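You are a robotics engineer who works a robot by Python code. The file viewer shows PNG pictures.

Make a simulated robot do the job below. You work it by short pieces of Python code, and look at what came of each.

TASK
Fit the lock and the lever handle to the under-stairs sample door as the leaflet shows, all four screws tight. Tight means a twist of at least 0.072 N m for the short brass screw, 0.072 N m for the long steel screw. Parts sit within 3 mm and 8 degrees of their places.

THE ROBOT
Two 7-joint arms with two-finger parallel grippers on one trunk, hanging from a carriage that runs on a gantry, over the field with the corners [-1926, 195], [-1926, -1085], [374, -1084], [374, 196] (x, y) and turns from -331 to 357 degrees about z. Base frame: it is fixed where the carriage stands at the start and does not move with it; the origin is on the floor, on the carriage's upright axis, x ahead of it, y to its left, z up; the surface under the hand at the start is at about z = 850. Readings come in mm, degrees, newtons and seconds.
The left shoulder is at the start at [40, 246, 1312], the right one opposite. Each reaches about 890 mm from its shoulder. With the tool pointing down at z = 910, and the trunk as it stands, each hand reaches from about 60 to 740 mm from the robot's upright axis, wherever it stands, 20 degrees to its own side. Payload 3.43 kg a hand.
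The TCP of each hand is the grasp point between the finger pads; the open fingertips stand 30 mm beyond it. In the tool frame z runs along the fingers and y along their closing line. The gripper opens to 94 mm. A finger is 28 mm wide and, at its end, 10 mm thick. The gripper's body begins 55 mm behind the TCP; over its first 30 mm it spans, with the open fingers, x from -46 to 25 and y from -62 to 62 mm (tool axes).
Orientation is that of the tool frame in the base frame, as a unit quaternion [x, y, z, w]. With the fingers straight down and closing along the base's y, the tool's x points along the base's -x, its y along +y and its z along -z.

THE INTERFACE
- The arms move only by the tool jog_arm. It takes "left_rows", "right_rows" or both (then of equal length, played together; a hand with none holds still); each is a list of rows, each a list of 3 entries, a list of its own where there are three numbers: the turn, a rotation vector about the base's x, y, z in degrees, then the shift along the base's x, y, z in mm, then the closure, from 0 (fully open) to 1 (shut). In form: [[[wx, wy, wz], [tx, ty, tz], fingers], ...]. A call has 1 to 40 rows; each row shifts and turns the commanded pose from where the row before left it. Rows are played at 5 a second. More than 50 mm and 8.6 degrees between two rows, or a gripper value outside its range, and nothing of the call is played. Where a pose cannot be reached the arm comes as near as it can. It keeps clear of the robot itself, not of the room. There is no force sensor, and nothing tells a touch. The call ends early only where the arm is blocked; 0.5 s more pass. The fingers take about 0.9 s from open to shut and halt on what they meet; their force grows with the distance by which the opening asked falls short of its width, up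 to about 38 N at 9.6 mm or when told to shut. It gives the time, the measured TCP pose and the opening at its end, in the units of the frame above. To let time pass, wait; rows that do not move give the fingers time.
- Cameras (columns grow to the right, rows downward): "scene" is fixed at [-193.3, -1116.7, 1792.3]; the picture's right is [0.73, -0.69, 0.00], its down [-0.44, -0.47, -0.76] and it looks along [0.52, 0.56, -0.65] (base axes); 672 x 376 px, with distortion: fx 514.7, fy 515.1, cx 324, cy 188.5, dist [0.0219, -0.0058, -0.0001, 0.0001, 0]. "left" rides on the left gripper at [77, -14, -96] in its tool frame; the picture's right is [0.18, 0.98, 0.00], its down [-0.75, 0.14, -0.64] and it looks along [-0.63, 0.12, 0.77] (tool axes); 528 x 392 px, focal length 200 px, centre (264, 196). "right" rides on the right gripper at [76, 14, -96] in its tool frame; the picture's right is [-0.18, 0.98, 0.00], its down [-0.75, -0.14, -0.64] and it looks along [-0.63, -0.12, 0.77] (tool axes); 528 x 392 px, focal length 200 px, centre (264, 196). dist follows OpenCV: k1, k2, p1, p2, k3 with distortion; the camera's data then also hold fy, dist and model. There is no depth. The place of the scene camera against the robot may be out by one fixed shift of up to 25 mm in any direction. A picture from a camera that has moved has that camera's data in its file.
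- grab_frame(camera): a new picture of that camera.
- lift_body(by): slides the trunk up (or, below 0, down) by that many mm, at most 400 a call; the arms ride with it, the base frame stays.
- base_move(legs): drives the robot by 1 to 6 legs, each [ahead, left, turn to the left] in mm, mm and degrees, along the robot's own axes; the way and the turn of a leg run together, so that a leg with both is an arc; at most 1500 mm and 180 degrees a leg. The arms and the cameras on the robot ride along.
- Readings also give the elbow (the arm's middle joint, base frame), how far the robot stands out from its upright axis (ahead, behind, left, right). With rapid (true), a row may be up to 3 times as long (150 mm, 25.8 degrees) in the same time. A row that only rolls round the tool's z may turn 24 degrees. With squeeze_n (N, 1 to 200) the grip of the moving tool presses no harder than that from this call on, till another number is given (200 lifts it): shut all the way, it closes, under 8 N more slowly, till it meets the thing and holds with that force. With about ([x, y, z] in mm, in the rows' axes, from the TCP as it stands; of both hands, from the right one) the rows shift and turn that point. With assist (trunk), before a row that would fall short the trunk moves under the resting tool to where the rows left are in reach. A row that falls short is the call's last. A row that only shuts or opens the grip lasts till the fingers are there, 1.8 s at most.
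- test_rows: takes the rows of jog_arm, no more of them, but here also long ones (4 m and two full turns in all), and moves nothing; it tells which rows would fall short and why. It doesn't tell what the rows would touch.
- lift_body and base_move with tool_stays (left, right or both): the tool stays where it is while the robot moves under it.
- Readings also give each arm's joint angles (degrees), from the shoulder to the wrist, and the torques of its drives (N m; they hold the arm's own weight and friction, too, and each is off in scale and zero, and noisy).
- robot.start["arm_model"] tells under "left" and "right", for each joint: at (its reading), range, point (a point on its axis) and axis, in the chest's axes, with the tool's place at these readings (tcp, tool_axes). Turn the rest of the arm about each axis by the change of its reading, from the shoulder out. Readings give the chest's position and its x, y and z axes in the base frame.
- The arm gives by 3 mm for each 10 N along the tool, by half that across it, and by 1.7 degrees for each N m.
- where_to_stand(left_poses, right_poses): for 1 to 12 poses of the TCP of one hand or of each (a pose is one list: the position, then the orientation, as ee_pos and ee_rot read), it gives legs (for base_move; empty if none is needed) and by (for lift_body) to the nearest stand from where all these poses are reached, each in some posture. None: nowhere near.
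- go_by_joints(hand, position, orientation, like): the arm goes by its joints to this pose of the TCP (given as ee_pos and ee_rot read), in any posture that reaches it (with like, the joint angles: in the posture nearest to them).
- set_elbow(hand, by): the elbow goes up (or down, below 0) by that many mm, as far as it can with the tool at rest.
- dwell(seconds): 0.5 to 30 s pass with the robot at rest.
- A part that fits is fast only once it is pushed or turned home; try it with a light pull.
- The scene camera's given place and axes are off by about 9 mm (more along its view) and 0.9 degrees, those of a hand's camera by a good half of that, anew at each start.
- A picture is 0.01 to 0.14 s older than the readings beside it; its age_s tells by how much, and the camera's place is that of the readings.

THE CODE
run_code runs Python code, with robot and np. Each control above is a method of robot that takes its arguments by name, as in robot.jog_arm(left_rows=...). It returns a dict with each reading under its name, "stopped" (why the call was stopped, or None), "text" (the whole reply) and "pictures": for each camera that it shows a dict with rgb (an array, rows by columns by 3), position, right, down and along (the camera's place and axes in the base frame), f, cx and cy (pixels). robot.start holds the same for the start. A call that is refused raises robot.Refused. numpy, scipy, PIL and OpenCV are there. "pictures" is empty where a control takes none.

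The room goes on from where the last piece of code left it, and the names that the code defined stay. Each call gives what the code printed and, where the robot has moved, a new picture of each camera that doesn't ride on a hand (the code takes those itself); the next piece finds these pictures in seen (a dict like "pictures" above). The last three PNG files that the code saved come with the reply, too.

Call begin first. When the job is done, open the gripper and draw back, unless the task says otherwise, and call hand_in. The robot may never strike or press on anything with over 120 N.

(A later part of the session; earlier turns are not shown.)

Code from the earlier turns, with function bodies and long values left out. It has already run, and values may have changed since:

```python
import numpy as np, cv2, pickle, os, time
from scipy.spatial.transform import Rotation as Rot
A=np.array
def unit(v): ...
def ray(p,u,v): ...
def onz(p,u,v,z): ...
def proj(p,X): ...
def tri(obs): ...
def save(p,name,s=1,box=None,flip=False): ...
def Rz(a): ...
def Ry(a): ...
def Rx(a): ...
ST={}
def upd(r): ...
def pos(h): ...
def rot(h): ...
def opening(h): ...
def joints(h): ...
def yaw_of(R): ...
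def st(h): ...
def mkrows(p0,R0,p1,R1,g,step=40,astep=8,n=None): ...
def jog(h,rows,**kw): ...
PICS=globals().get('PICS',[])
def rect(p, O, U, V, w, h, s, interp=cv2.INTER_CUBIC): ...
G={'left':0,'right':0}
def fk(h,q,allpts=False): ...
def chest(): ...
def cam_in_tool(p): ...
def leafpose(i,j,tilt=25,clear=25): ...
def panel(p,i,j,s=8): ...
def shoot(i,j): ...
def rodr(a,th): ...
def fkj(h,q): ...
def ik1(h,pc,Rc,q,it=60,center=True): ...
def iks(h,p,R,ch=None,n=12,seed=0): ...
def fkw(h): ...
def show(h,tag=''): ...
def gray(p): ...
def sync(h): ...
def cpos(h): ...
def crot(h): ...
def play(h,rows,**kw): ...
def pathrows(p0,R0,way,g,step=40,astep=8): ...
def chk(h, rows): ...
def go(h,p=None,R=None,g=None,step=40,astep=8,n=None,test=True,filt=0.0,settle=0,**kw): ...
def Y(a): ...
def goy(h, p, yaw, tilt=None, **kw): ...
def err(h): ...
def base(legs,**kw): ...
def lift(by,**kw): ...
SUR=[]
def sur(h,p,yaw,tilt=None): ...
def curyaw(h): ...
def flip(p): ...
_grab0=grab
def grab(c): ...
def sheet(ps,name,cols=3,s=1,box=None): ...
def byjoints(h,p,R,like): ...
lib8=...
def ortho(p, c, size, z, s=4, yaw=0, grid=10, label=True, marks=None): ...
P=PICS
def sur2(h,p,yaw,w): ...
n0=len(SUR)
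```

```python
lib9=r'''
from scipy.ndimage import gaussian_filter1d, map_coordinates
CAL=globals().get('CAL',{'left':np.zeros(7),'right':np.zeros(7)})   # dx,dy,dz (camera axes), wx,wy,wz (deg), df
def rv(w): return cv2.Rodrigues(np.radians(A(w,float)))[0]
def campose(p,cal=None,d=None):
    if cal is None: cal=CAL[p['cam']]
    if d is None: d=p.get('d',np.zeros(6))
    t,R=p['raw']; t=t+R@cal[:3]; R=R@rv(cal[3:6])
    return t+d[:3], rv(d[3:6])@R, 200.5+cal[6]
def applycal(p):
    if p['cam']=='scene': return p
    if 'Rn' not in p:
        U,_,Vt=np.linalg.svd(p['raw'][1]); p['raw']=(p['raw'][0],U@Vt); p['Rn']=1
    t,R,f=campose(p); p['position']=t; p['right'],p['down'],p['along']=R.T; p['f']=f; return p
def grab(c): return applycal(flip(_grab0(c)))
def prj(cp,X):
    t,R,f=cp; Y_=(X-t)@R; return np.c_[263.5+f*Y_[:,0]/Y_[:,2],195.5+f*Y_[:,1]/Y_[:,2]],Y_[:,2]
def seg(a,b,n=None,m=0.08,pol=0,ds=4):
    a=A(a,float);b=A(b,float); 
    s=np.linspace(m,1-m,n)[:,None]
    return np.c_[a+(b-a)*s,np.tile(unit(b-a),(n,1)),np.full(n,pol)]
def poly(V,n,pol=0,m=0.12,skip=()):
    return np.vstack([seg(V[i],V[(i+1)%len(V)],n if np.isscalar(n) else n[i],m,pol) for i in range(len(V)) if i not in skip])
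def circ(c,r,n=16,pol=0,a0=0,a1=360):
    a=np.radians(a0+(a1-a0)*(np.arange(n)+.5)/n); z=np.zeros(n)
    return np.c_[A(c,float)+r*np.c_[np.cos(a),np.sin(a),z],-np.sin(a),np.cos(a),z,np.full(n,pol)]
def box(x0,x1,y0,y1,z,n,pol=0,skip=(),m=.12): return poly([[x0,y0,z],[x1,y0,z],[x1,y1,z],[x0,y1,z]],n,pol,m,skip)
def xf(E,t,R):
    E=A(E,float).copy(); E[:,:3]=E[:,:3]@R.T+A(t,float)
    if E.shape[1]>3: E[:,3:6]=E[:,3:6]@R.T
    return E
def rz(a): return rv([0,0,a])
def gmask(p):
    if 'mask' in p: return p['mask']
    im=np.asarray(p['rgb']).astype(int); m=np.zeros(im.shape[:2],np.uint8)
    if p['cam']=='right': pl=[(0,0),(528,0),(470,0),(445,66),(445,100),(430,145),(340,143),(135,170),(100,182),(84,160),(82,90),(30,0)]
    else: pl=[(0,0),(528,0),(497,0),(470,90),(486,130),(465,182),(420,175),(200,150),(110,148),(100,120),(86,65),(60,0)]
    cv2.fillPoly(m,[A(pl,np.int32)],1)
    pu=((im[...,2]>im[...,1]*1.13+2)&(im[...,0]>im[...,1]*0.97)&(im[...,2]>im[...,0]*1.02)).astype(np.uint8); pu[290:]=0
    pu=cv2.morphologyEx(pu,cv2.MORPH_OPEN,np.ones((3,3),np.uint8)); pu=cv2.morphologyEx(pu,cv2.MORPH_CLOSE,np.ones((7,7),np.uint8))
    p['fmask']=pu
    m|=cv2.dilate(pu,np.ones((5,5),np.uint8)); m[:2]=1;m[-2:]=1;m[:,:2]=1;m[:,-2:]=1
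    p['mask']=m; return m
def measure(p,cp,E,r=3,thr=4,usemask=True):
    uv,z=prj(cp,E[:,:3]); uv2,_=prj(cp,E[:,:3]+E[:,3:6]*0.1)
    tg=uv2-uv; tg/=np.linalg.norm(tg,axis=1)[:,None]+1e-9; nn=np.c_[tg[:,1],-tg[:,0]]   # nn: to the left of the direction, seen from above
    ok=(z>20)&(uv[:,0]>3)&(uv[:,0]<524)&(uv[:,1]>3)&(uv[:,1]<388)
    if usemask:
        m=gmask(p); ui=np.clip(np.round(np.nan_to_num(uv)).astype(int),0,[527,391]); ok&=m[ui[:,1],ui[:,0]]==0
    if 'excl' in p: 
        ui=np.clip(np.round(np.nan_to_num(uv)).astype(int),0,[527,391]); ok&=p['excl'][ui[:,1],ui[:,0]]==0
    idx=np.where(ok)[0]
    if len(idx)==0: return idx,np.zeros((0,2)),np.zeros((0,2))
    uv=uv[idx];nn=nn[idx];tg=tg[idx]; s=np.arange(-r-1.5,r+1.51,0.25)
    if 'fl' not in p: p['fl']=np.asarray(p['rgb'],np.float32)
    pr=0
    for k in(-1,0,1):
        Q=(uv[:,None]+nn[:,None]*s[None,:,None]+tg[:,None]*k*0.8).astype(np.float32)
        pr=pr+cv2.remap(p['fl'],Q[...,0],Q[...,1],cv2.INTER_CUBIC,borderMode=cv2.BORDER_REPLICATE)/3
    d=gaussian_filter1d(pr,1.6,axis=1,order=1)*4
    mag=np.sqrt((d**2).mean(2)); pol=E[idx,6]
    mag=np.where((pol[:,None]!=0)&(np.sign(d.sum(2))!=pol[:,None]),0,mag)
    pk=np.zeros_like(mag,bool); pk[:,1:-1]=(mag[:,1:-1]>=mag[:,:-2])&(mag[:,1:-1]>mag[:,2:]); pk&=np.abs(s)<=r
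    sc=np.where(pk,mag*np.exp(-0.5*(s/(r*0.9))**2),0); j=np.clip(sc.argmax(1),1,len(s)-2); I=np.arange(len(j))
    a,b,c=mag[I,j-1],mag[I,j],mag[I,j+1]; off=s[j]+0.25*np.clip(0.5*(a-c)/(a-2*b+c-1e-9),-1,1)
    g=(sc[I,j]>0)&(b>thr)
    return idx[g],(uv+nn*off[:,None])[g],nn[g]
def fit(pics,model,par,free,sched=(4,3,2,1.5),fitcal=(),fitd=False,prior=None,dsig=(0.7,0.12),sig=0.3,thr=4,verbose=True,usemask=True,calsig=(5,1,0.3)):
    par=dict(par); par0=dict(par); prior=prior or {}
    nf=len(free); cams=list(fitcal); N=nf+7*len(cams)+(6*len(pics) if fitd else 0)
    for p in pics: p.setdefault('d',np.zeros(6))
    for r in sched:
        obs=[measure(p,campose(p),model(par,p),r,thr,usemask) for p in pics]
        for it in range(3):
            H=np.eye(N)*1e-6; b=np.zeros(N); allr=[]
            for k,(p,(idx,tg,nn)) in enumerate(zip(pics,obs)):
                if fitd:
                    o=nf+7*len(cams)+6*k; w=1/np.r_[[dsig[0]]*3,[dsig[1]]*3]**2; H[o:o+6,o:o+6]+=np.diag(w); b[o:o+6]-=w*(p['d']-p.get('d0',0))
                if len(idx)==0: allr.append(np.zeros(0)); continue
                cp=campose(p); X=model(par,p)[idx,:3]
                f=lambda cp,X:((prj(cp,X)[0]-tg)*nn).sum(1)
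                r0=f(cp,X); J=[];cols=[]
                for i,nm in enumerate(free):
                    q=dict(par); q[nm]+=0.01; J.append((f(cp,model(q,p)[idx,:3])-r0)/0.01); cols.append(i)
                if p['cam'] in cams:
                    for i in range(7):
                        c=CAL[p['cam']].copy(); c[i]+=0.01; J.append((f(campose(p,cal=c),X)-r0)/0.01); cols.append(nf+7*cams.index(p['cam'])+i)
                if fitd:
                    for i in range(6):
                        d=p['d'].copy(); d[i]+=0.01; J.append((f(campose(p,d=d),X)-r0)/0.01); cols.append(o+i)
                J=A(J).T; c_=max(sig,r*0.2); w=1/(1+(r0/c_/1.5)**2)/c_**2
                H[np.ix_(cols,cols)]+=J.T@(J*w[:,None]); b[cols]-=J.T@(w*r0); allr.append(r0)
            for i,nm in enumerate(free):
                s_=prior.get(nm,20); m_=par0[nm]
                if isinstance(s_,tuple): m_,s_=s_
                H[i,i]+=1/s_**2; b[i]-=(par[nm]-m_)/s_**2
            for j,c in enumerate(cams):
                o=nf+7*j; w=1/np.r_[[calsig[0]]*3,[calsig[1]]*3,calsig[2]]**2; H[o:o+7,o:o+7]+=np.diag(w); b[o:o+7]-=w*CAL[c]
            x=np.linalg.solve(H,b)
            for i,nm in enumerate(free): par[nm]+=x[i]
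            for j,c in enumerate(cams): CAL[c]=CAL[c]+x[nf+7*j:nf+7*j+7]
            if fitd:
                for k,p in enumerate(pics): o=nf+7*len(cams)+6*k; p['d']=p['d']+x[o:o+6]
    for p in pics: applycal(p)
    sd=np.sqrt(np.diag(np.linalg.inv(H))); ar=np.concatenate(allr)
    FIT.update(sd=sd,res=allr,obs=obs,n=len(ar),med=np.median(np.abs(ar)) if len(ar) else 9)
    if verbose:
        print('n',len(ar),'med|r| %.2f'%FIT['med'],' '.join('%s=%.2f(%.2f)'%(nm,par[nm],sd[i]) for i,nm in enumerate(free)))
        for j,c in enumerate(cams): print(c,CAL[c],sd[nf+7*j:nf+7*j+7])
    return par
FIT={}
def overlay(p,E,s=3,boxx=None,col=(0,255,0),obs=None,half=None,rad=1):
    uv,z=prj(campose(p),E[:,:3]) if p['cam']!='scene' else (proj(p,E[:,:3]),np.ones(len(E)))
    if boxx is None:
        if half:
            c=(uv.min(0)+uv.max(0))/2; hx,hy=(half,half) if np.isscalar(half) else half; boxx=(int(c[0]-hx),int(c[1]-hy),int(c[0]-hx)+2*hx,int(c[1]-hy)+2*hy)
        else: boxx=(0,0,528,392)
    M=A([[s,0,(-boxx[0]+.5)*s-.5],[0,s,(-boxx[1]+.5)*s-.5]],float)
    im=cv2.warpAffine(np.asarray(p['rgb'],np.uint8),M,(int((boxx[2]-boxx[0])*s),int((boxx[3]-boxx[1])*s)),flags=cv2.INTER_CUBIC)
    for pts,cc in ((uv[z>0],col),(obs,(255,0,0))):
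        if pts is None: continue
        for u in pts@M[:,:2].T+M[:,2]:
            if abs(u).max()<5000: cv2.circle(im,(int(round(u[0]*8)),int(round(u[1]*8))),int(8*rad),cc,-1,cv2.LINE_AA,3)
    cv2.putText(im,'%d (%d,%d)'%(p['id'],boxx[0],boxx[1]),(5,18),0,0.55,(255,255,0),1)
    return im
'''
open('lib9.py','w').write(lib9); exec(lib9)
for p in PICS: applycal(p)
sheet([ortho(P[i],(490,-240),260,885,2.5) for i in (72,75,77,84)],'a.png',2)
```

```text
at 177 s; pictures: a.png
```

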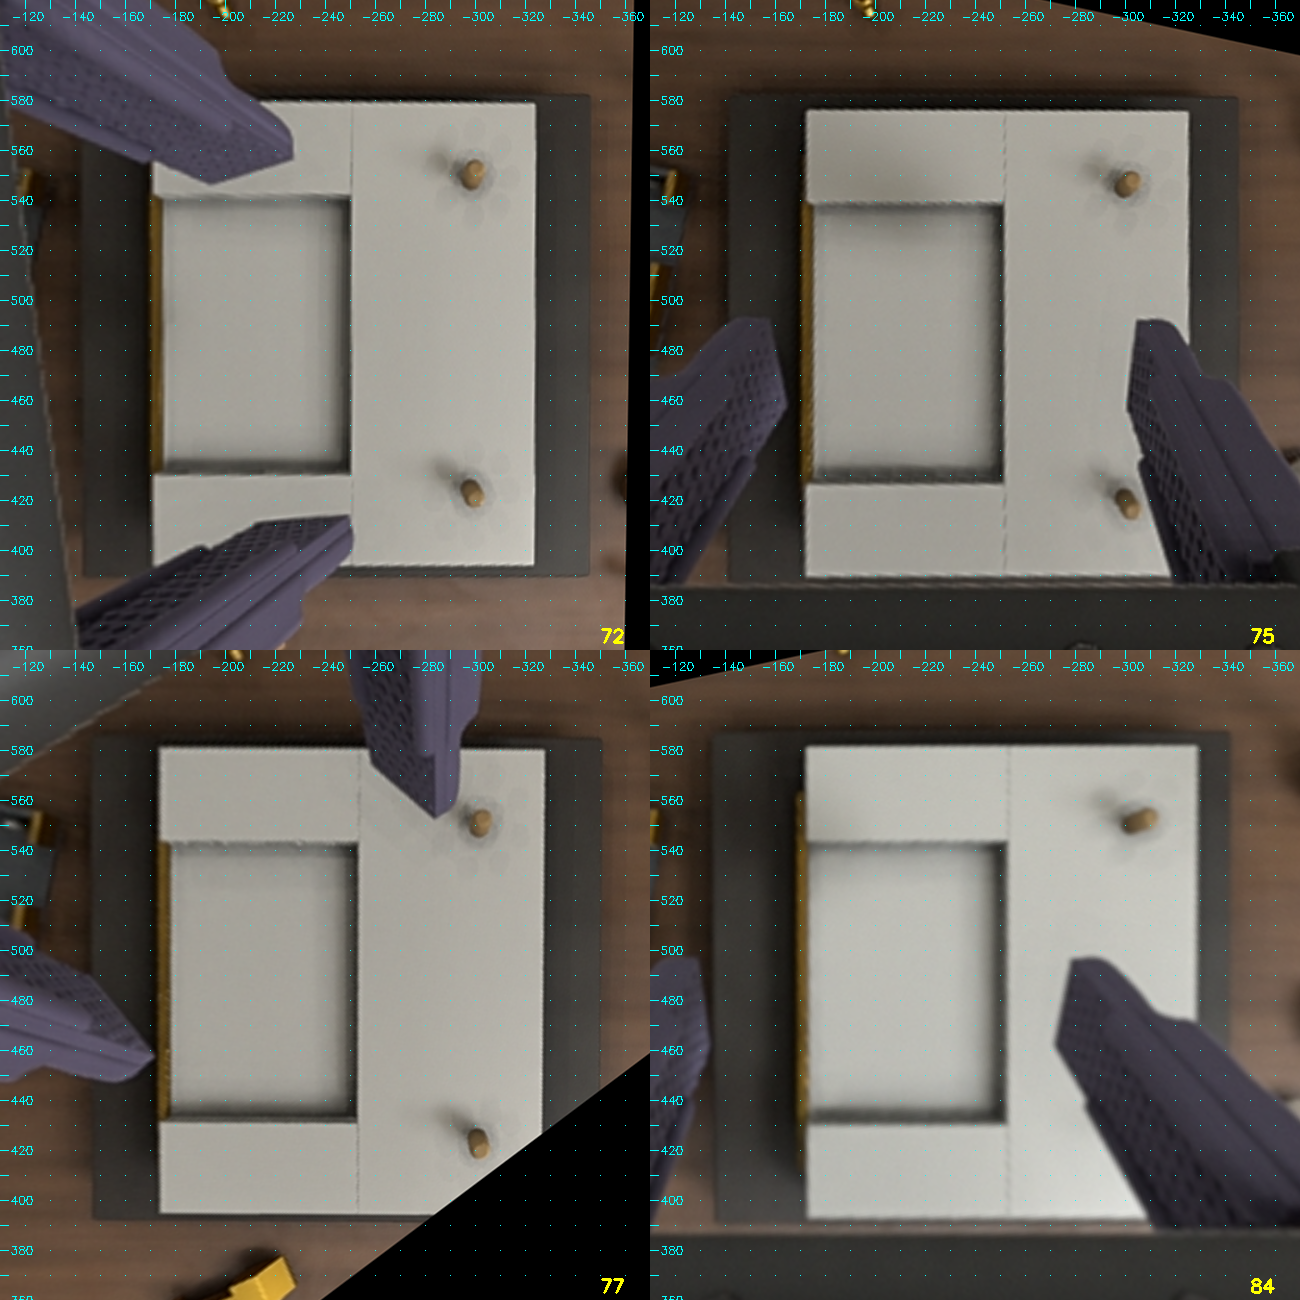

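```python
def doormodel(a,p=None):
    L,W,pl,pw=a['L']/2,a['W'],a['pl']/2,a['pw']; z=a['z']
    V=[[-L,-W,0],[L,-W,0],[L,0,0],[pl+a['po'],0,0],[pl+a['po'],-pw,0],[-pl+a['po'],-pw,0],[-pl+a['po'],0,0],[-L,0,0]]
    E=poly(V,[24,20,5,10,14,10,5,20],pol=1,m=0.1)
    if a.get('board',1):
        E=np.vstack([E,box(-a['bl'],a['bl'],-a['bw1'],a['bw0'],a['bz']-z,12,pol=-1)])
    return xf(E,[a['x'],a['y'],z],rz(a['th']))
DP=dict(x=486,y=-175,z=885,th=0,L=186,W=154,pl=112,pw=79,po=0,board=0,bl=108,bw1=180,bw0=40,bz=865)
CP=[P[i] for i in list(range(38,49))+list(range(70,91))]
t0=time.time()
DP=fit(CP,doormodel,DP,['x','y','z','th','L','W','pl','pw'],sched=(8,6,4,3),fitcal=['right','left'],thr=8)
DP=fit(CP,doormodel,DP,['x','y','z','th','L','W','pl','pw','po'],sched=(3,2,1.5,1.5),fitcal=['right','left'],fitd=True,thr=8)
print(time.time()-t0)
for p,r_ in zip(CP,FIT['res']): print(p['id'],p['d'],len(r_),'%.2f'%np.median(np.abs(r_)))
sheet([overlay(P[i],doormodel(DP),1.5) for i in (39,45,72,84)],'a.png',2)
```

```text
n 2445 med|r| 0.40 x=485.03(0.03) y=-176.31(0.05) z=891.40(0.08) th=-0.12(0.03) L=181.10(0.12) W=148.90(0.10) pl=109.26(0.09) pw=76.96(0.07)
right [ 1.24  0.51 -1.86 -0.32 -0.55  0.28  0.89] [0.13 0.15 0.17 0.04 0.03 0.03 0.2 ]
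left [-3.34 -0.47  2.85  0.39  0.27  0.1   0.67] [0.21 0.18 0.2  0.05 0.05 0.03 0.22]
n 2442 med|r| 0.08 x=484.79(0.17) y=-176.49(0.20) z=891.58(0.57) th=0.04(0.09) L=180.95(0.70) W=148.82(0.58) pl=109.31(0.42) pw=76.91(0.30) po=-0.10(0.02)
right [ 0.33 -0.3  -1.03 -0.55 -0.43 -0.02  0.12] [0.22 0.37 0.62 0.04 0.07 0.07 0.17]
left [-3.88 -1.07  3.18  0.31  0.4  -0.02  0.66] [0.28 0.41 0.65 0.05 0.08 0.08 0.21]
12.53722596168518
38 [ 0.23  0.24 -0.46 -0.05 -0.03 -0.04] 61 0.06
39 [-0.39 -0.35 -0.68  0.06 -0.05  0.02] 95 0.05
40 [-0.69  1.11 -0.37 -0.07 -0.09 -0.05] 61 0.08
41 [-0.82 -0.6   0.18 -0.19 -0.07  0.  ] 76 0.05
42 [-0.86 -0.26 -0.01 -0.12  0.07  0.01] 71 0.06
43 [ 0.16  0.09  0.19  0.03  0.02 -0.05] 56 0.07
44 [-0.48 -0.09  0.02 -0.18  0.11  0.03] 68 0.09
45 [ 0.15 -0.72 -0.12 -0.09  0.03  0.  ] 66 0.06
46 [-0.39  0.45  0.6  -0.03  0.02  0.11] 91 0.07
47 [-1.2   0.84  0.18 -0.03  0.03 -0.03] 94 0.04
48 [-0.14  0.59  0.2  -0.17  0.03 -0.01] 94 0.10
70 [ 0.07  0.59  0.12 -0.01  0.04 -0.01] 103 0.05
71 [-0.64  0.07  0.75 -0.06  0.02  0.04] 74 0.08
72 [ 0.05  0.01  0.57 -0.08  0.   -0.06] 89 0.11
73 [ 0.73  0.28 -0.62  0.02 -0.08  0.05] 71 0.06
74 [-0.33  0.92  0.97 -0.03  0.01  0.02] 64 0.08
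75 [-0.19  0.11 -0.54 -0.01  0.04 -0.06] 78 0.08
76 [-0.56 -0.04  0.54 -0.1  -0.03  0.04] 65 0.04
77 [ 0.07  1.04 -0.63 -0.01  0.04  0.05] 94 0.05
78 [-0.32 -0.59 -0.99 -0.16 -0.01 -0.06] 72 0.09
79 [ 0.06 -0.24 -0.04 -0.04 -0.06 -0.05] 54 0.11
80 [ 0.76  0.39 -0.36 -0.04  0.12 -0.  ] 96 0.12
81 [-0.03 -0.31 -0.51 -0.    0.01 -0.04] 57 0.13
82 [ 0.   -0.48 -0.33  0.02  0.09 -0.04] 79 0.14
83 [ 0.37  0.27  0.09 -0.05 -0.06  0.04] 65 0.06
84 [ 0.42 -0.43  0.68  0.09  0.12  0.1 ] 77 0.10
85 [ 1.13 -0.41  1.06  0.07  0.06  0.07] 82 0.07
86 [ 1.13 -0.8   0.22 -0.   -0.07 -0.06] 77 0.10
87 [-0.19  0.13 -0.12  0.08 -0.01 -0.08] 66 0.09
88 [-0.51 -0.44 -0.57  0.11  0.04  0.  ] 92 0.12
89 [ 1.14 -0.59  0.31  0.15 -0.01  0.05] 83 0.11
90 [ 1.28 -0.76 -0.34  0.1  -0.05  0.03] 71 0.09
at 177 s; pictures: a.png
```

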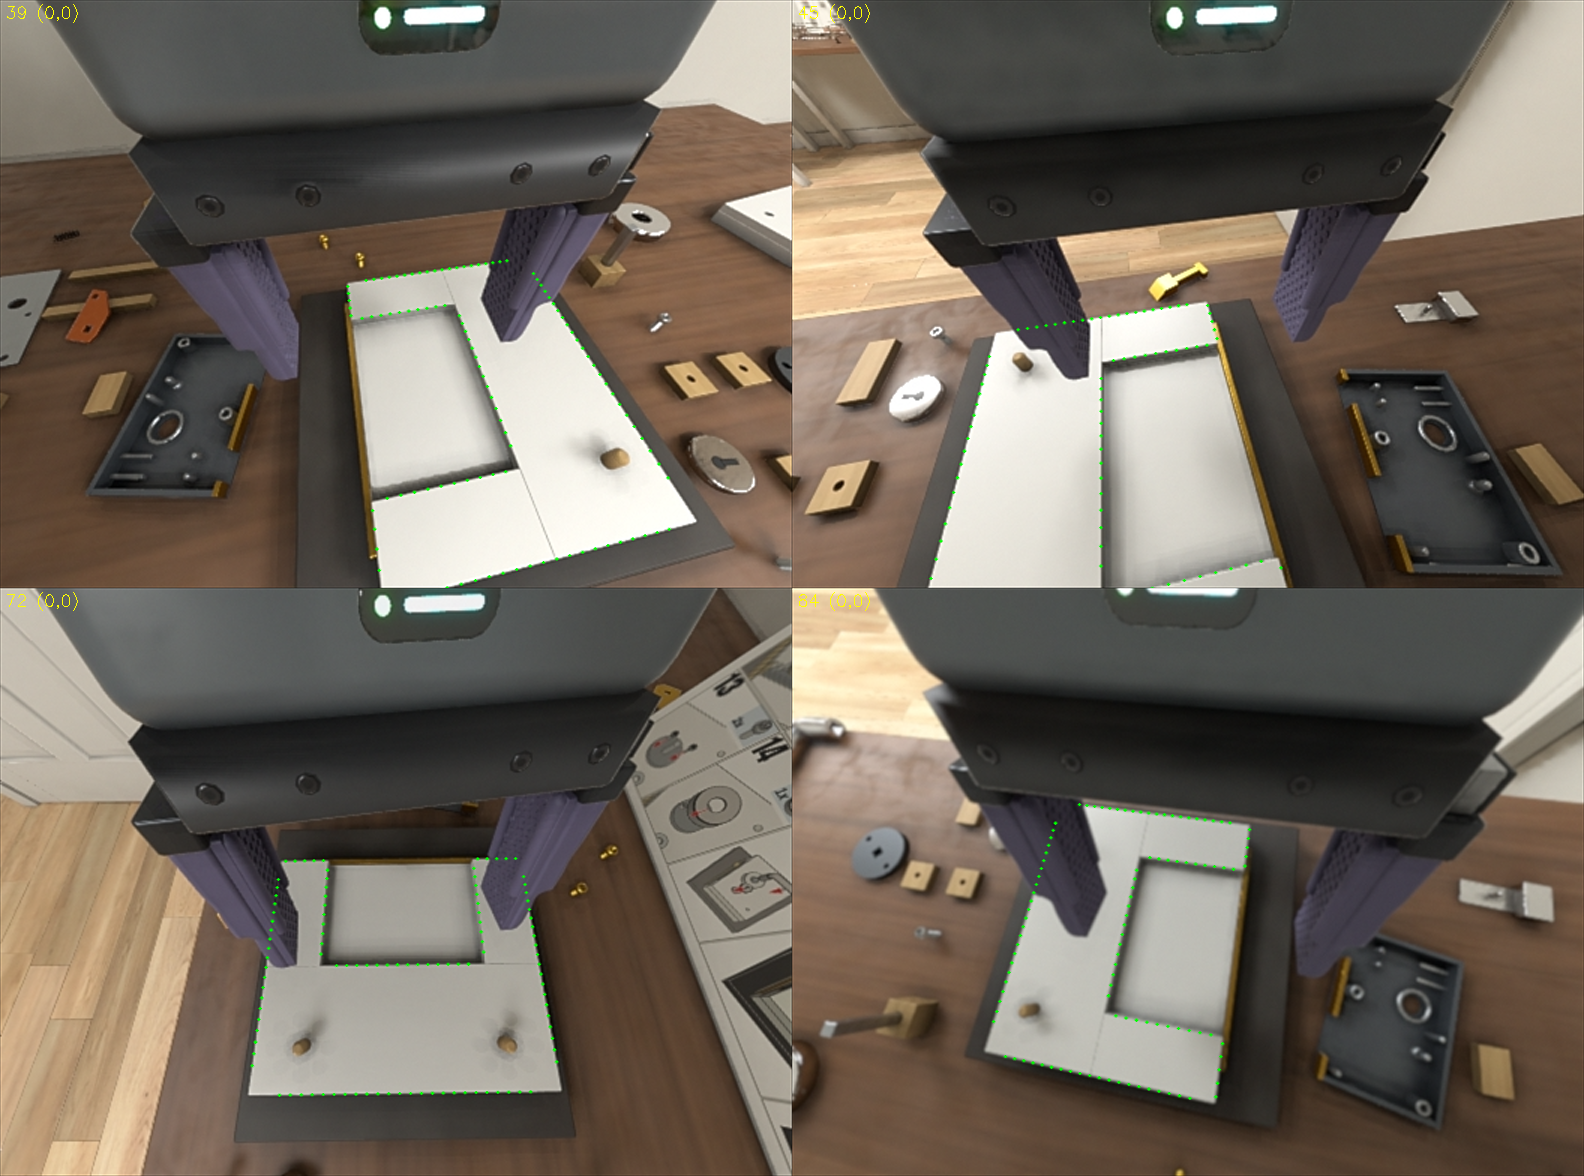

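```python
DP.update(board=1,bl=105,bw1=180,bw0=45,bz=870)
CP=[P[i] for i in list(range(38,54))+[67,68,69]+list(range(70,91))]
for p in CP: p.setdefault('d',np.zeros(6))
sheet([ortho(P[i],(490,-240),280,870,2.3) for i in (72,75,77,79)],'a.png',2)
```

```text
at 177 s; pictures: a.png
```

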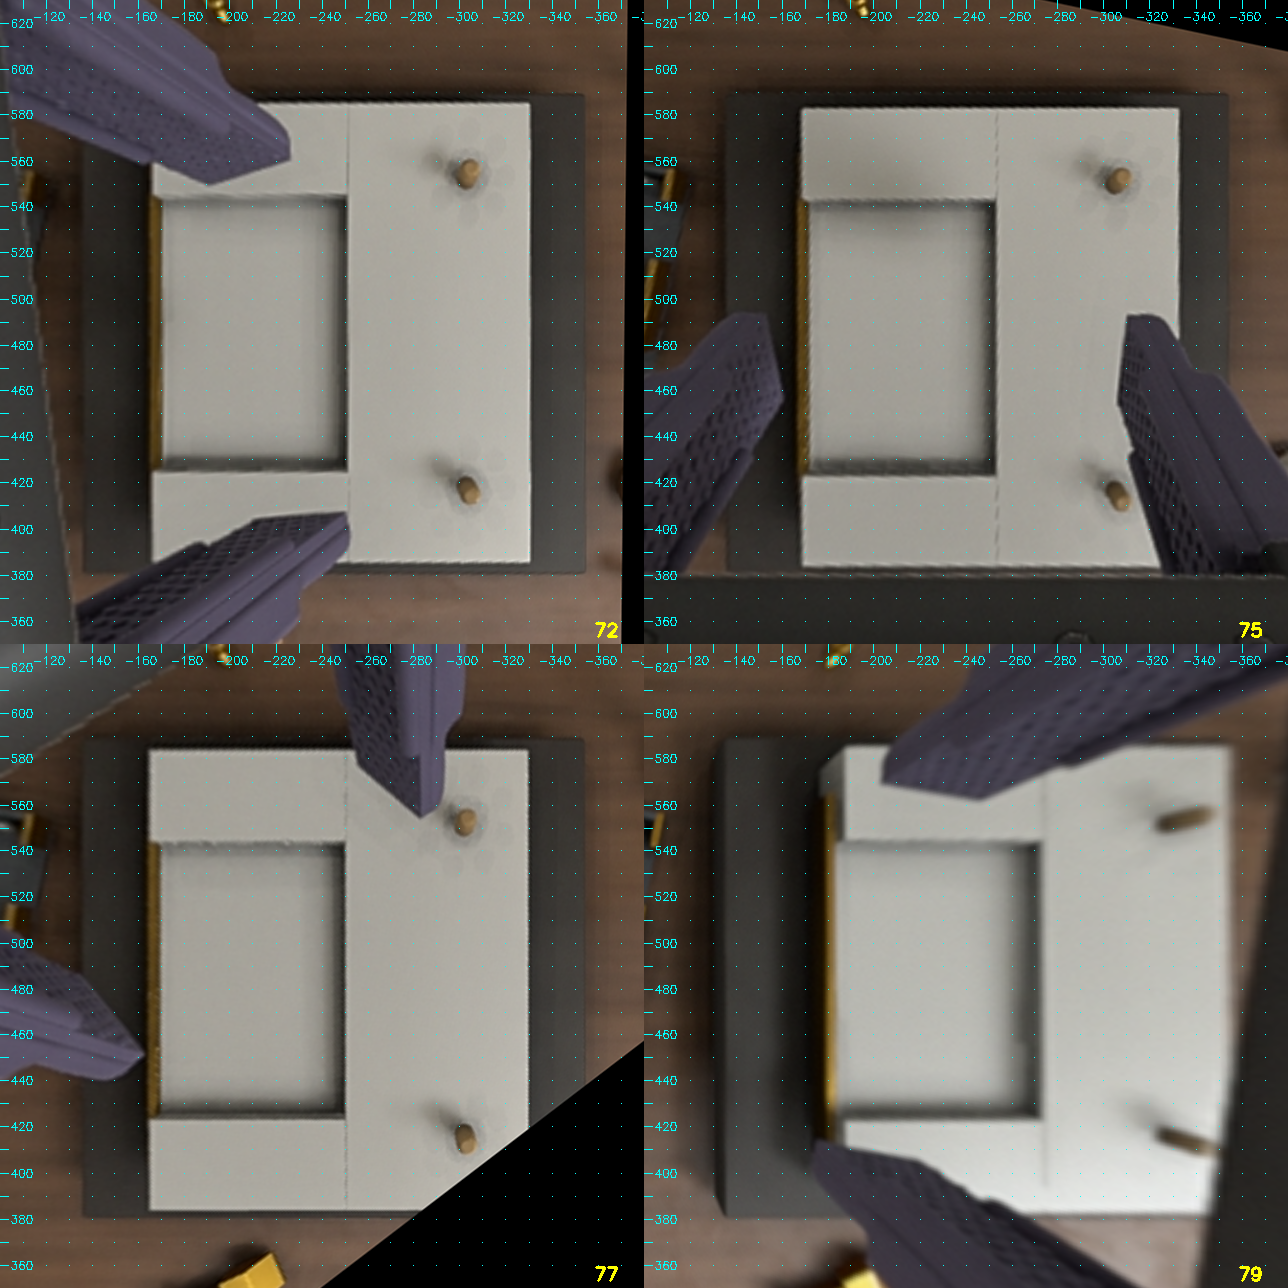

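```python
DP.update(board=1,bl=104,bw1=177.5,bw0=40.5,bz=870)
DP=fit(CP,doormodel,DP,['x','y','z','th','L','W','pl','pw','bl','bw1','bw0','bz'],sched=(2,1.5,1.5),fitcal=['right','left'],fitd=True,thr=3,dsig=(0.6,0.09),calsig=(5,1,0.02))
def handeye(ps,src='tcp'):
    T=[];W=[]
    for p in ps:
        t,R,f=campose(p); Rt=p['R'] if src=='tcp' else p['cmdR']; pt=p[src]
        T.append(Rt.T@(t-pt)); W.append(Rot.from_matrix(Rt.T@R))
    T=A(T); Rm=Rot.concatenate(W).mean(); e=A([np.degrees((w*Rm.inv()).as_rotvec()) for w in W])
    return T.mean(0),Rm.as_matrix(),T.std(0),e.std(0)
HE={}
for h in('right','left'):
    ps=[p for p in CP if p['cam']==h]
    print(h,'d std',A([p['d'] for p in ps]).std(0))
    for src in('tcp','cmd'):
        o=handeye(ps,src); print(src,o[0],o[2],o[3])
    HE[h]=handeye(ps)[:2]; print(HE[h][1])
```

```text
n 3382 med|r| 0.10 x=484.86(0.12) y=-176.42(0.13) z=891.86(0.42) th=0.16(0.05) L=180.55(0.21) W=148.50(0.17) pl=109.07(0.13) pw=76.78(0.09) bl=104.99(0.13) bw1=178.34(0.21) bw0=42.17(0.08) bz=868.67(0.43)
right [ 0.51 -0.17 -0.73 -0.53 -0.49 -0.1   0.  ] [0.15 0.3  0.35 0.03 0.04 0.04 0.02]
left [-3.66 -1.1   3.79  0.32  0.3  -0.09  0.01] [0.21 0.33 0.37 0.04 0.05 0.05 0.02]
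right d std [0.5  0.57 0.49 0.06 0.05 0.04]
tcp [ 77.14  13.55 -96.97] [0.7  0.86 0.69] [0.1  0.08 0.07]
cmd [ 76.91  13.66 -96.94] [1.22 1.24 0.86] [0.12 0.13 0.11]
[[ 0.18  0.76 -0.63]
 [-0.98  0.14 -0.11]
 [ 0.01  0.63  0.77]]
left d std [0.6  0.32 0.49 0.06 0.05 0.05]
tcp [ 74.54 -10.41 -94.18] [0.81 0.78 0.5 ] [0.1  0.08 0.09]
cmd [ 74.04 -10.24 -93.9 ] [1.47 0.75 0.86] [0.16 0.16 0.1 ]
[[-0.18  0.75 -0.64]
 [-0.98 -0.14  0.11]
 [-0.01  0.65  0.76]]
at 177 s; pictures: none, as the robot has not moved
```

```python
lib10=r'''
def REFm(a,p): return doormodel(DP)
def localize(p,model=None,sched=(3,2,1.5),thr=3,verbose=False):
    p['d']=np.zeros(6)
    fit([p],model or REF,{},[],sched=sched,fitd=True,thr=thr,verbose=False,dsig=(0.6,0.08))
    p['loc']=(FIT['n'],round(float(FIT['med']),2),FIT['sd'][:3].round(2).tolist())
    if verbose: print('loc',p['id'],p['d'],p['loc'])
    return p
def tool(p):
    t,R,f=campose(p); T,Rc=HE[p['cam']]; Rt=R@Rc.T; return t-Rt@T,Rt
def look(h,**kw): return localize(grab(h),**kw)
def nudge(h,d=(0,0,0),w=(0,0,0),g=None,n=1,settle=1,**kw):
    g=G[h] if g is None else g
    return play(h,[[(A(w,float)/n).tolist(),(A(d,float)/n).tolist(),float(g)]]*n+[[[0,0,0],[0,0,0],float(g)]]*settle,**kw)
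'''
open('lib10.py','w').write(lib10); exec(lib10); REF=REFm
goy('right',[490,-220,960],100,settle=2)
def rep(tag):
    p=look('right'); t,R=tool(p); print(tag,'cmd',cpos('right'),'true-cmd',t-cpos('right'),np.degrees((Rot.from_matrix(R)*crot('right').inv()).as_rotvec()),'read-true',pos('right')-t,'cam d',p['d'][:3],ST['time'])
rep('start'); print(PICS[-1]['loc'])
for ax in range(3):
    for sg in (1,-1):
        for k in range(5):
            d=np.zeros(3); d[ax]=0.4*sg; nudge('right',d); rep('%d %+d'%(ax,sg))
```

```text
start cmd [ 490. -220.  960.] true-cmd [2.38 1.39 0.1 ] [-0.13 -0.   -0.04] read-true [ 0.02  0.31 -0.8 ] cam d [-0.42 -0.26 -0.61] 179.2
(91, 0.13, [0.23, 0.17, 0.08])
0 +1 cmd [ 490.4 -220.   960. ] true-cmd [1.94 1.16 0.02] [-0.1  -0.01 -0.05] read-true [-0.04  0.24 -0.82] cam d [-0.39 -0.25 -0.55] 179.7
0 +1 cmd [ 490.8 -220.   960. ] true-cmd [1.54 1.11 0.01] [-0.11 -0.01 -0.05] read-true [-0.04  0.29 -0.81] cam d [-0.38 -0.29 -0.54] 180.2
0 +1 cmd [ 491.2 -220.   960. ] true-cmd [ 1.16  1.12 -0.  ] [-0.11 -0.01 -0.05] read-true [-0.06  0.28 -0.8 ] cam d [-0.37 -0.27 -0.65] 180.7
0 +1 cmd [ 491.6 -220.   960. ] true-cmd [0.75 1.12 0.02] [-0.11 -0.01 -0.04] read-true [-0.05  0.28 -0.82] cam d [-0.38 -0.27 -0.63] 181.2
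0 +1 cmd [ 492. -220.  960.] true-cmd [ 0.84  1.95 -0.03] [-0.17 -0.12 -0.06] read-true [0.36 0.15 0.73] cam d [-0.1  -0.34  0.6 ] 181.7
0 -1 cmd [ 491.6 -220.   960. ] true-cmd [0.63 1.28 0.03] [-0.17 -0.08 -0.05] read-true [-0.43  0.82  1.17] cam d [-0.12  0.69 -0.94] 182.2
0 -1 cmd [ 491.2 -220.   960. ] true-cmd [ 0.99  1.19 -0.04] [-0.15 -0.07 -0.05] read-true [-0.39  0.91  1.14] cam d [-0.14  0.58 -0.93] 182.7
0 -1 cmd [ 490.8 -220.   960. ] true-cmd [ 1.4   1.2  -0.03] [-0.15 -0.07 -0.05] read-true [-0.4   0.9   1.13] cam d [-0.13  0.58 -0.91] 183.2
0 -1 cmd [ 490.4 -220.   960. ] true-cmd [ 1.19  0.52 -0.04] [-0.18 -0.1  -0.08] read-true [ 0.01 -0.02 -1.06] cam d [-0.23  0.05  0.  ] 183.7
0 -1 cmd [ 490. -220.  960.] true-cmd [ 1.49  0.47 -0.09] [-0.18 -0.1  -0.06] read-true [ 0.01  0.03 -1.01] cam d [-0.21 -0.01 -0.04] 184.2
1 +1 cmd [ 490.  -219.6  960. ] true-cmd [ 1.49  0.1  -0.09] [-0.18 -0.09 -0.06] read-true [ 0.01  0.   -1.01] cam d [-0.2   0.02 -0.04] 184.7
1 +1 cmd [ 490.  -219.2  960. ] true-cmd [ 0.89  0.42 -0.07] [-0.11 -0.03 -0.06] read-true [ 1.41 -0.12 -0.93] cam d [-0.39  0.33  0.38] 185.2
1 +1 cmd [ 490.  -218.8  960. ] true-cmd [ 0.7   1.64 -0.05] [-0.16 -0.06 -0.02] read-true [ 1.   -0.24  0.05] cam d [-0.48  0.34 -0.03] 185.7
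1 +1 cmd [ 490.  -218.4  960. ] true-cmd [ 0.72  1.1  -0.09] [-0.16 -0.06 -0.03] read-true [ 1.08 -0.2   0.09] cam d [-0.48  0.29 -0.07] 186.2
1 +1 cmd [ 490. -218.  960.] true-cmd [ 1.6   1.39 -1.08] [-0.14 -0.04 -0.04] read-true [0.4  0.31 0.28] cam d [-0.57  0.05 -0.29] 186.7
1 -1 cmd [ 490.  -218.4  960. ] true-cmd [ 0.7   1.04 -1.16] [-0.19 -0.07 -0.02] read-true [0.   0.06 0.06] cam d [-0.99 -0.42  0.3 ] 187.2
1 -1 cmd [ 490.  -218.8  960. ] true-cmd [ 0.73  1.45 -0.19] [-0.12 -0.05 -0.04] read-true [-0.93  0.55  0.49] cam d [-0.56  1.08 -0.32] 187.7
1 -1 cmd [ 490.  -219.2  960. ] true-cmd [ 1.51  1.1  -1.04] [-0.12 -0.03 -0.02] read-true [-0.01  0.5  -0.16] cam d [-1.13  0.43  0.33] 188.2
1 -1 cmd [ 490.  -219.6  960. ] true-cmd [ 1.43  1.52 -1.2 ] [-0.15 -0.03 -0.03] read-true [ 0.07  0.58 -0.  ] cam d [-1.21  0.39  0.21] 188.7
1 -1 cmd [ 490. -220.  960.] true-cmd [ 2.14  1.27 -1.26] [-0.16  0.01 -0.  ] read-true [ 0.06 -0.17  0.86] cam d [-0.4   0.47  0.17] 189.2
2 +1 cmd [ 490.  -220.   960.4] true-cmd [ 2.25  1.22 -1.6 ] [-0.16 -0.01 -0.01] read-true [ 0.05 -0.02  0.9 ] cam d [-0.33  0.41  0.21] 189.7
2 +1 cmd [ 490.  -220.   960.8] true-cmd [ 0.75  1.26 -1.04] [-0.17 -0.04 -0.03] read-true [-0.35  0.64  1.14] cam d [-0.91 -0.33 -1.11] 190.2
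2 +1 cmd [ 490.  -220.   961.2] true-cmd [ 0.85  1.28 -0.52] [-0.21 -0.08 -0.05] read-true [0.15 0.82 0.92] cam d [-1.19  0.77  0.27] 190.7
2 +1 cmd [ 490.  -220.   961.6] true-cmd [ 0.86  1.2  -0.85] [-0.19 -0.06 -0.06] read-true [0.14 0.9  0.85] cam d [-1.18  0.65  0.32] 191.2
2 +1 cmd [ 490. -220.  962.] true-cmd [ 0.84  1.23 -1.28] [-0.21 -0.06 -0.06] read-true [0.16 0.87 0.88] cam d [-1.2  0.7  0.3] 191.7
2 -1 cmd [ 490.  -220.   961.6] true-cmd [ 0.82  1.27 -0.91] [-0.23 -0.06 -0.05] read-true [0.18 0.83 0.81] cam d [-1.21  0.78  0.31] 192.2
2 -1 cmd [ 490.  -220.   961.2] true-cmd [ 0.93  1.09 -1.37] [-0.11 -0.   -0.03] read-true [-0.43  0.71 -0.13] cam d [-0.86 -0.21 -0.22] 192.8
2 -1 cmd [ 490.  -220.   960.8] true-cmd [ 0.9   1.17 -0.99] [-0.1  -0.01 -0.02] read-true [-0.4   0.73 -0.11] cam d [-0.9  -0.24 -0.16] 193.3
2 -1 cmd [ 490.  -220.   960.4] true-cmd [ 1.59  0.5  -0.71] [-0.16 -0.   -0.02] read-true [0.51 1.1  0.21] cam d [-0.79  0.4   0.11] 193.8
2 -1 cmd [ 490. -220.  960.] true-cmd [ 0.89 -0.21 -0.19] [-0.15 -0.13 -0.06] read-true [ 0.11  0.61 -0.71] cam d [-0.56  0.06  0.11] 194.3
at 194 s; pictures: scene
```

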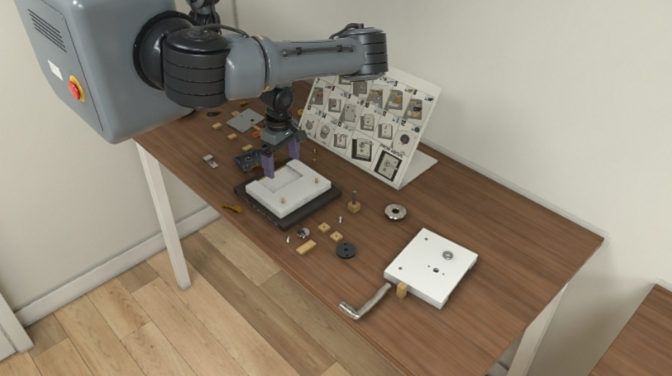

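```python
FP=[]
for g in (0,0.3,0.6,0.85,1.0):
    nudge('right',g=g,settle=2); p=grab('right'); FP.append(p); print(g,opening('right'),ST['time'])
nudge('right',g=0)
def toolcam(h): 
    T,Rc=HE[h]; return (T,Rc,200.5)
def fing(o):
    E=[]
    for s in(1,-1):
        y0=s*o/2;y1=s*(o/2+10)
        E.append(poly([[-14,y0,30],[14,y0,30],[14,y1,30],[-14,y1,30]],8,m=0)); E.append(poly([[-14,y0,30],[14,y0,30],[14,y0,-30],[-14,y0,-30]],8,m=0))
    return np.vstack(E)
def ovtool(p,E,s=4,boxx=(120,120,420,280)):
    t,R=tool(p); return overlay(p,xf(E,t,R),s,boxx)
sheet([ovtool(p,fing(p['open']),2.6) for p in FP],'a.png',2)
save(FP[0],'b.png',4,box=(100,120,440,280))
```

```text
0 94.1 195.0
0.3 65.9 196.6
0.6 37.9 197.8
0.85 14.0 199.0
1.0 0.0 200.2
at 202 s; pictures: scene, a.png, b.png
```

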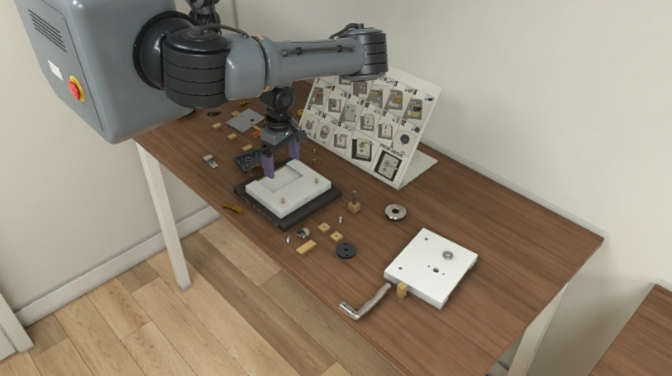

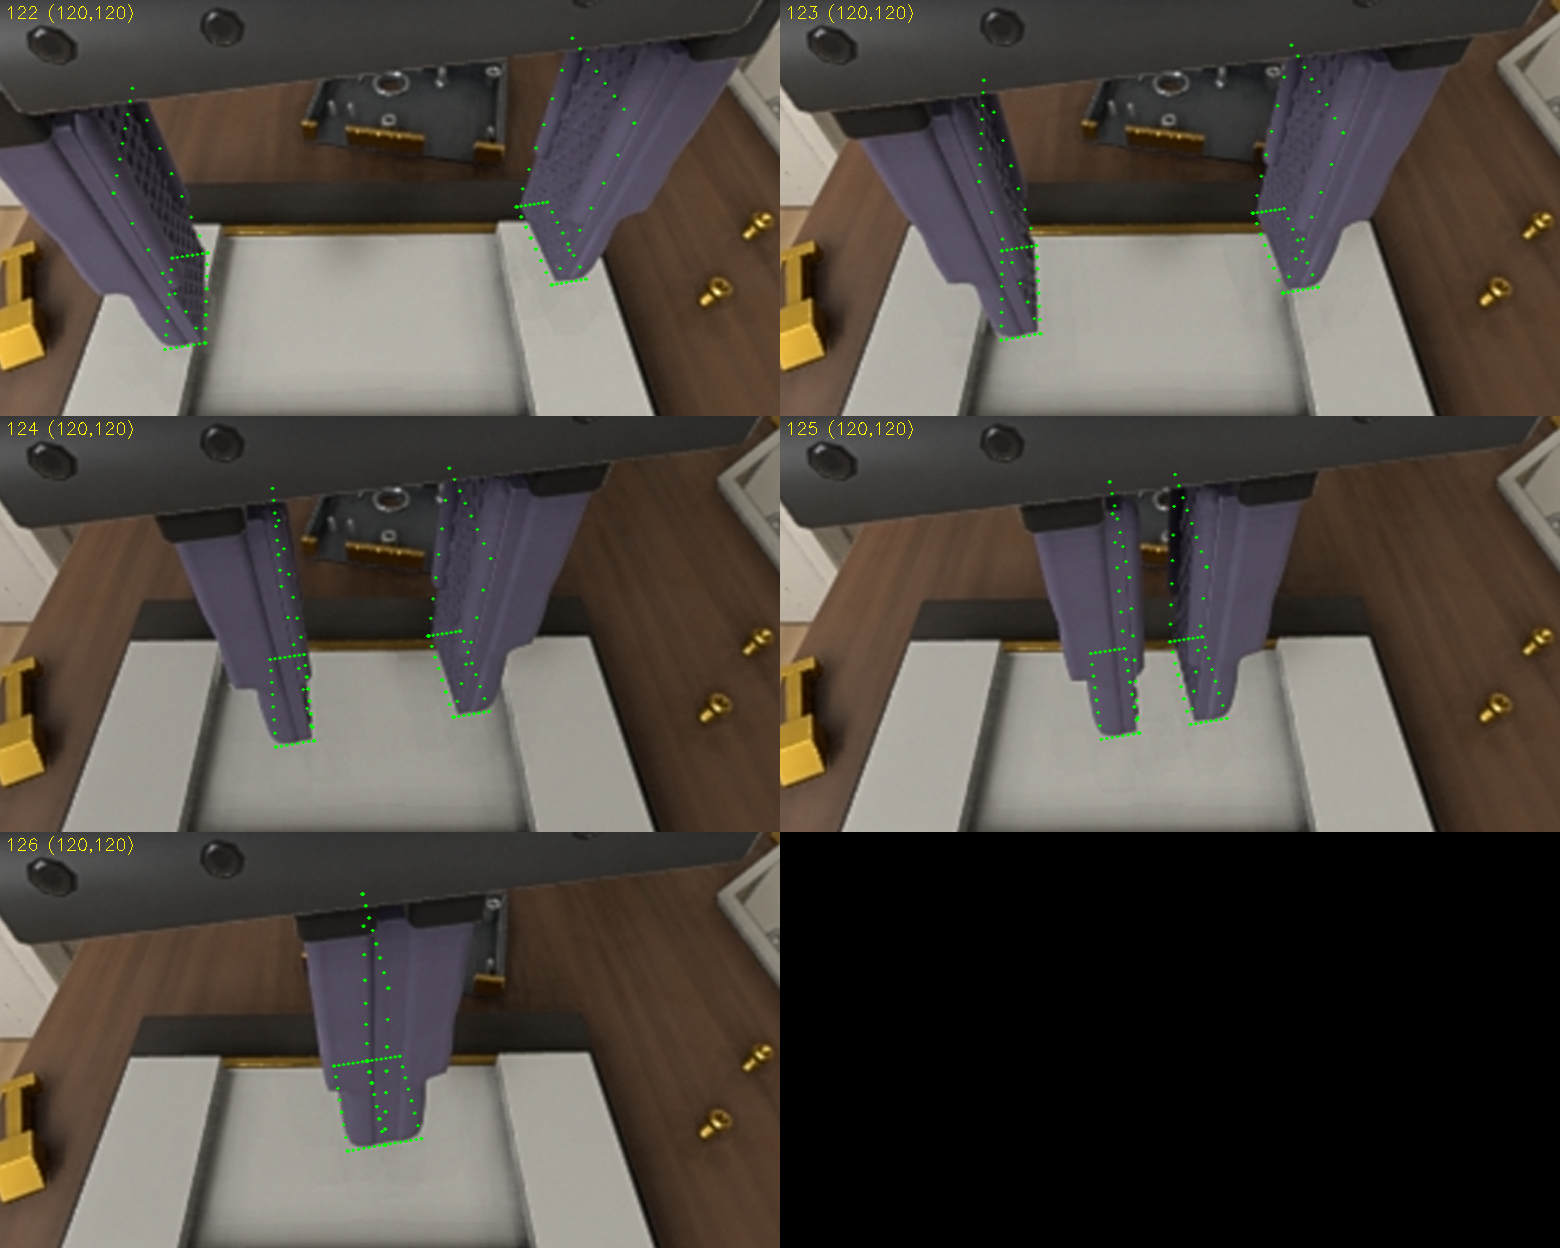

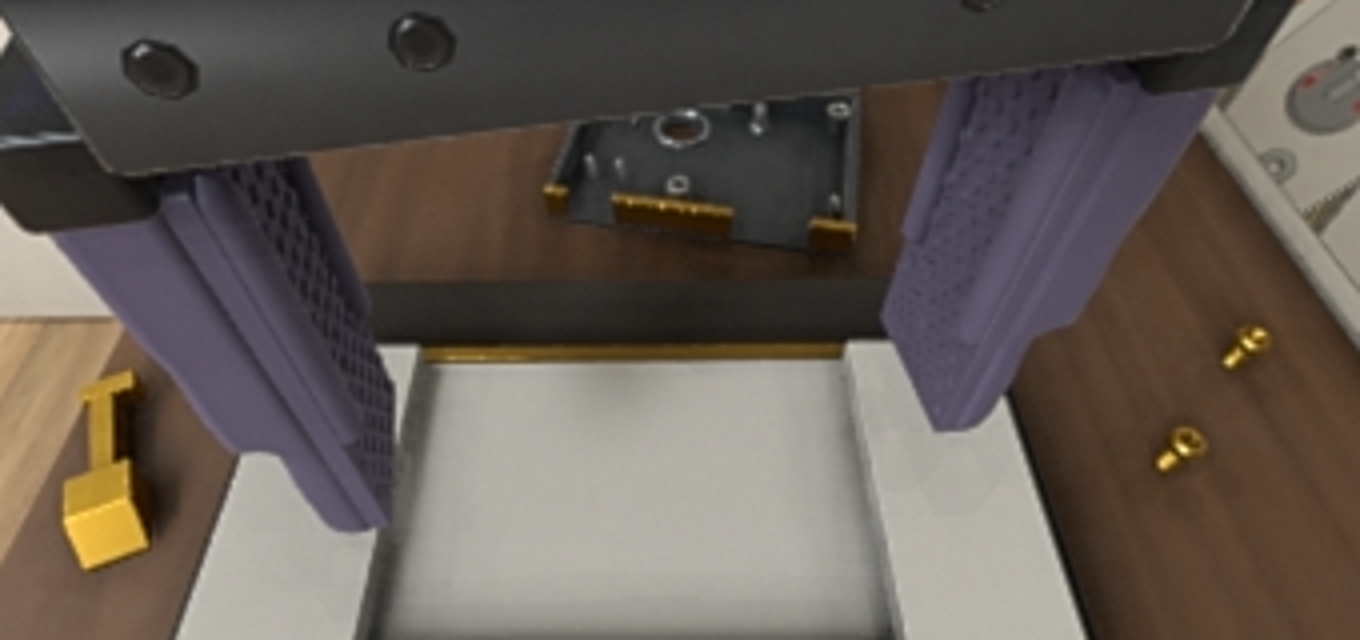

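```python
goy('left',[420,230,1100],-90)
base([[0,120,0]]); 
n0=len(SUR)
def near(h,c,yaw,z,back=25,tilt=None):
    # the point c is seen 'back' mm toward the camera side from the tool axis
    e=rz(yaw)@A([1,0,0]); return sur(h,(A([c[0],c[1],z])+e*back).round(1).tolist(),yaw,tilt)
goy('right',[500,-80,960],100)
for yw,bk in [(100,35),(45,35),(0,35),(170,35),(220,35),(260,25)]:
    near('right',(508,-62),yw,915 if yw<200 else 928,bk)
sheet(SUR[n0:],'a.png',2,s=2.5,box=(110,170,430,392))
```

```text
base [136.5, -68.5, -0.1] [136.4, -70.1, 1411.0]
127 [501.9, -27.5, 915.0] 100 err [-2.3 -0.8  0.8] [-0.09  0.07 -0.02] j [74, -1, -114, 84, -65, -14, 75] 1411.0
128 [532.7, -37.3, 915.0] 45 err [-0.1  1.2 -1.2] [0.17 0.19 0.18] j [67, 2, -103, 78, -71, -19, 120] 1411.5
129 [543.0, -62.0, 915.0] 0 err [ 0.5  1.  -0.9] [ 0.23  0.23 -0.23] j [62, 7, -95, 78, -75, -25, 159] 1413.4
130 [473.5, -55.9, 915.0] 170 err [-1.3  2.5 -1. ] [-0.02 -0.23  0.36] j [83, -2, -127, 96, -54, -11, 16] 1409.0
131 [481.2, -84.5, 928.0] 220 err [-1.7  1.9  0.6] [ 0.23 -0.28  0.13] j [85, 3, -127, 100, -54, -11, -35] 1413.5
132 [503.7, -86.6, 928.0] 260 err [-0.5  0.4  0.6] [ 0.16 -0.01  0.18] j [86, 3, -128, 97, -53, -8, -78] 1411.8
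at 220 s; pictures: scene, a.png
```

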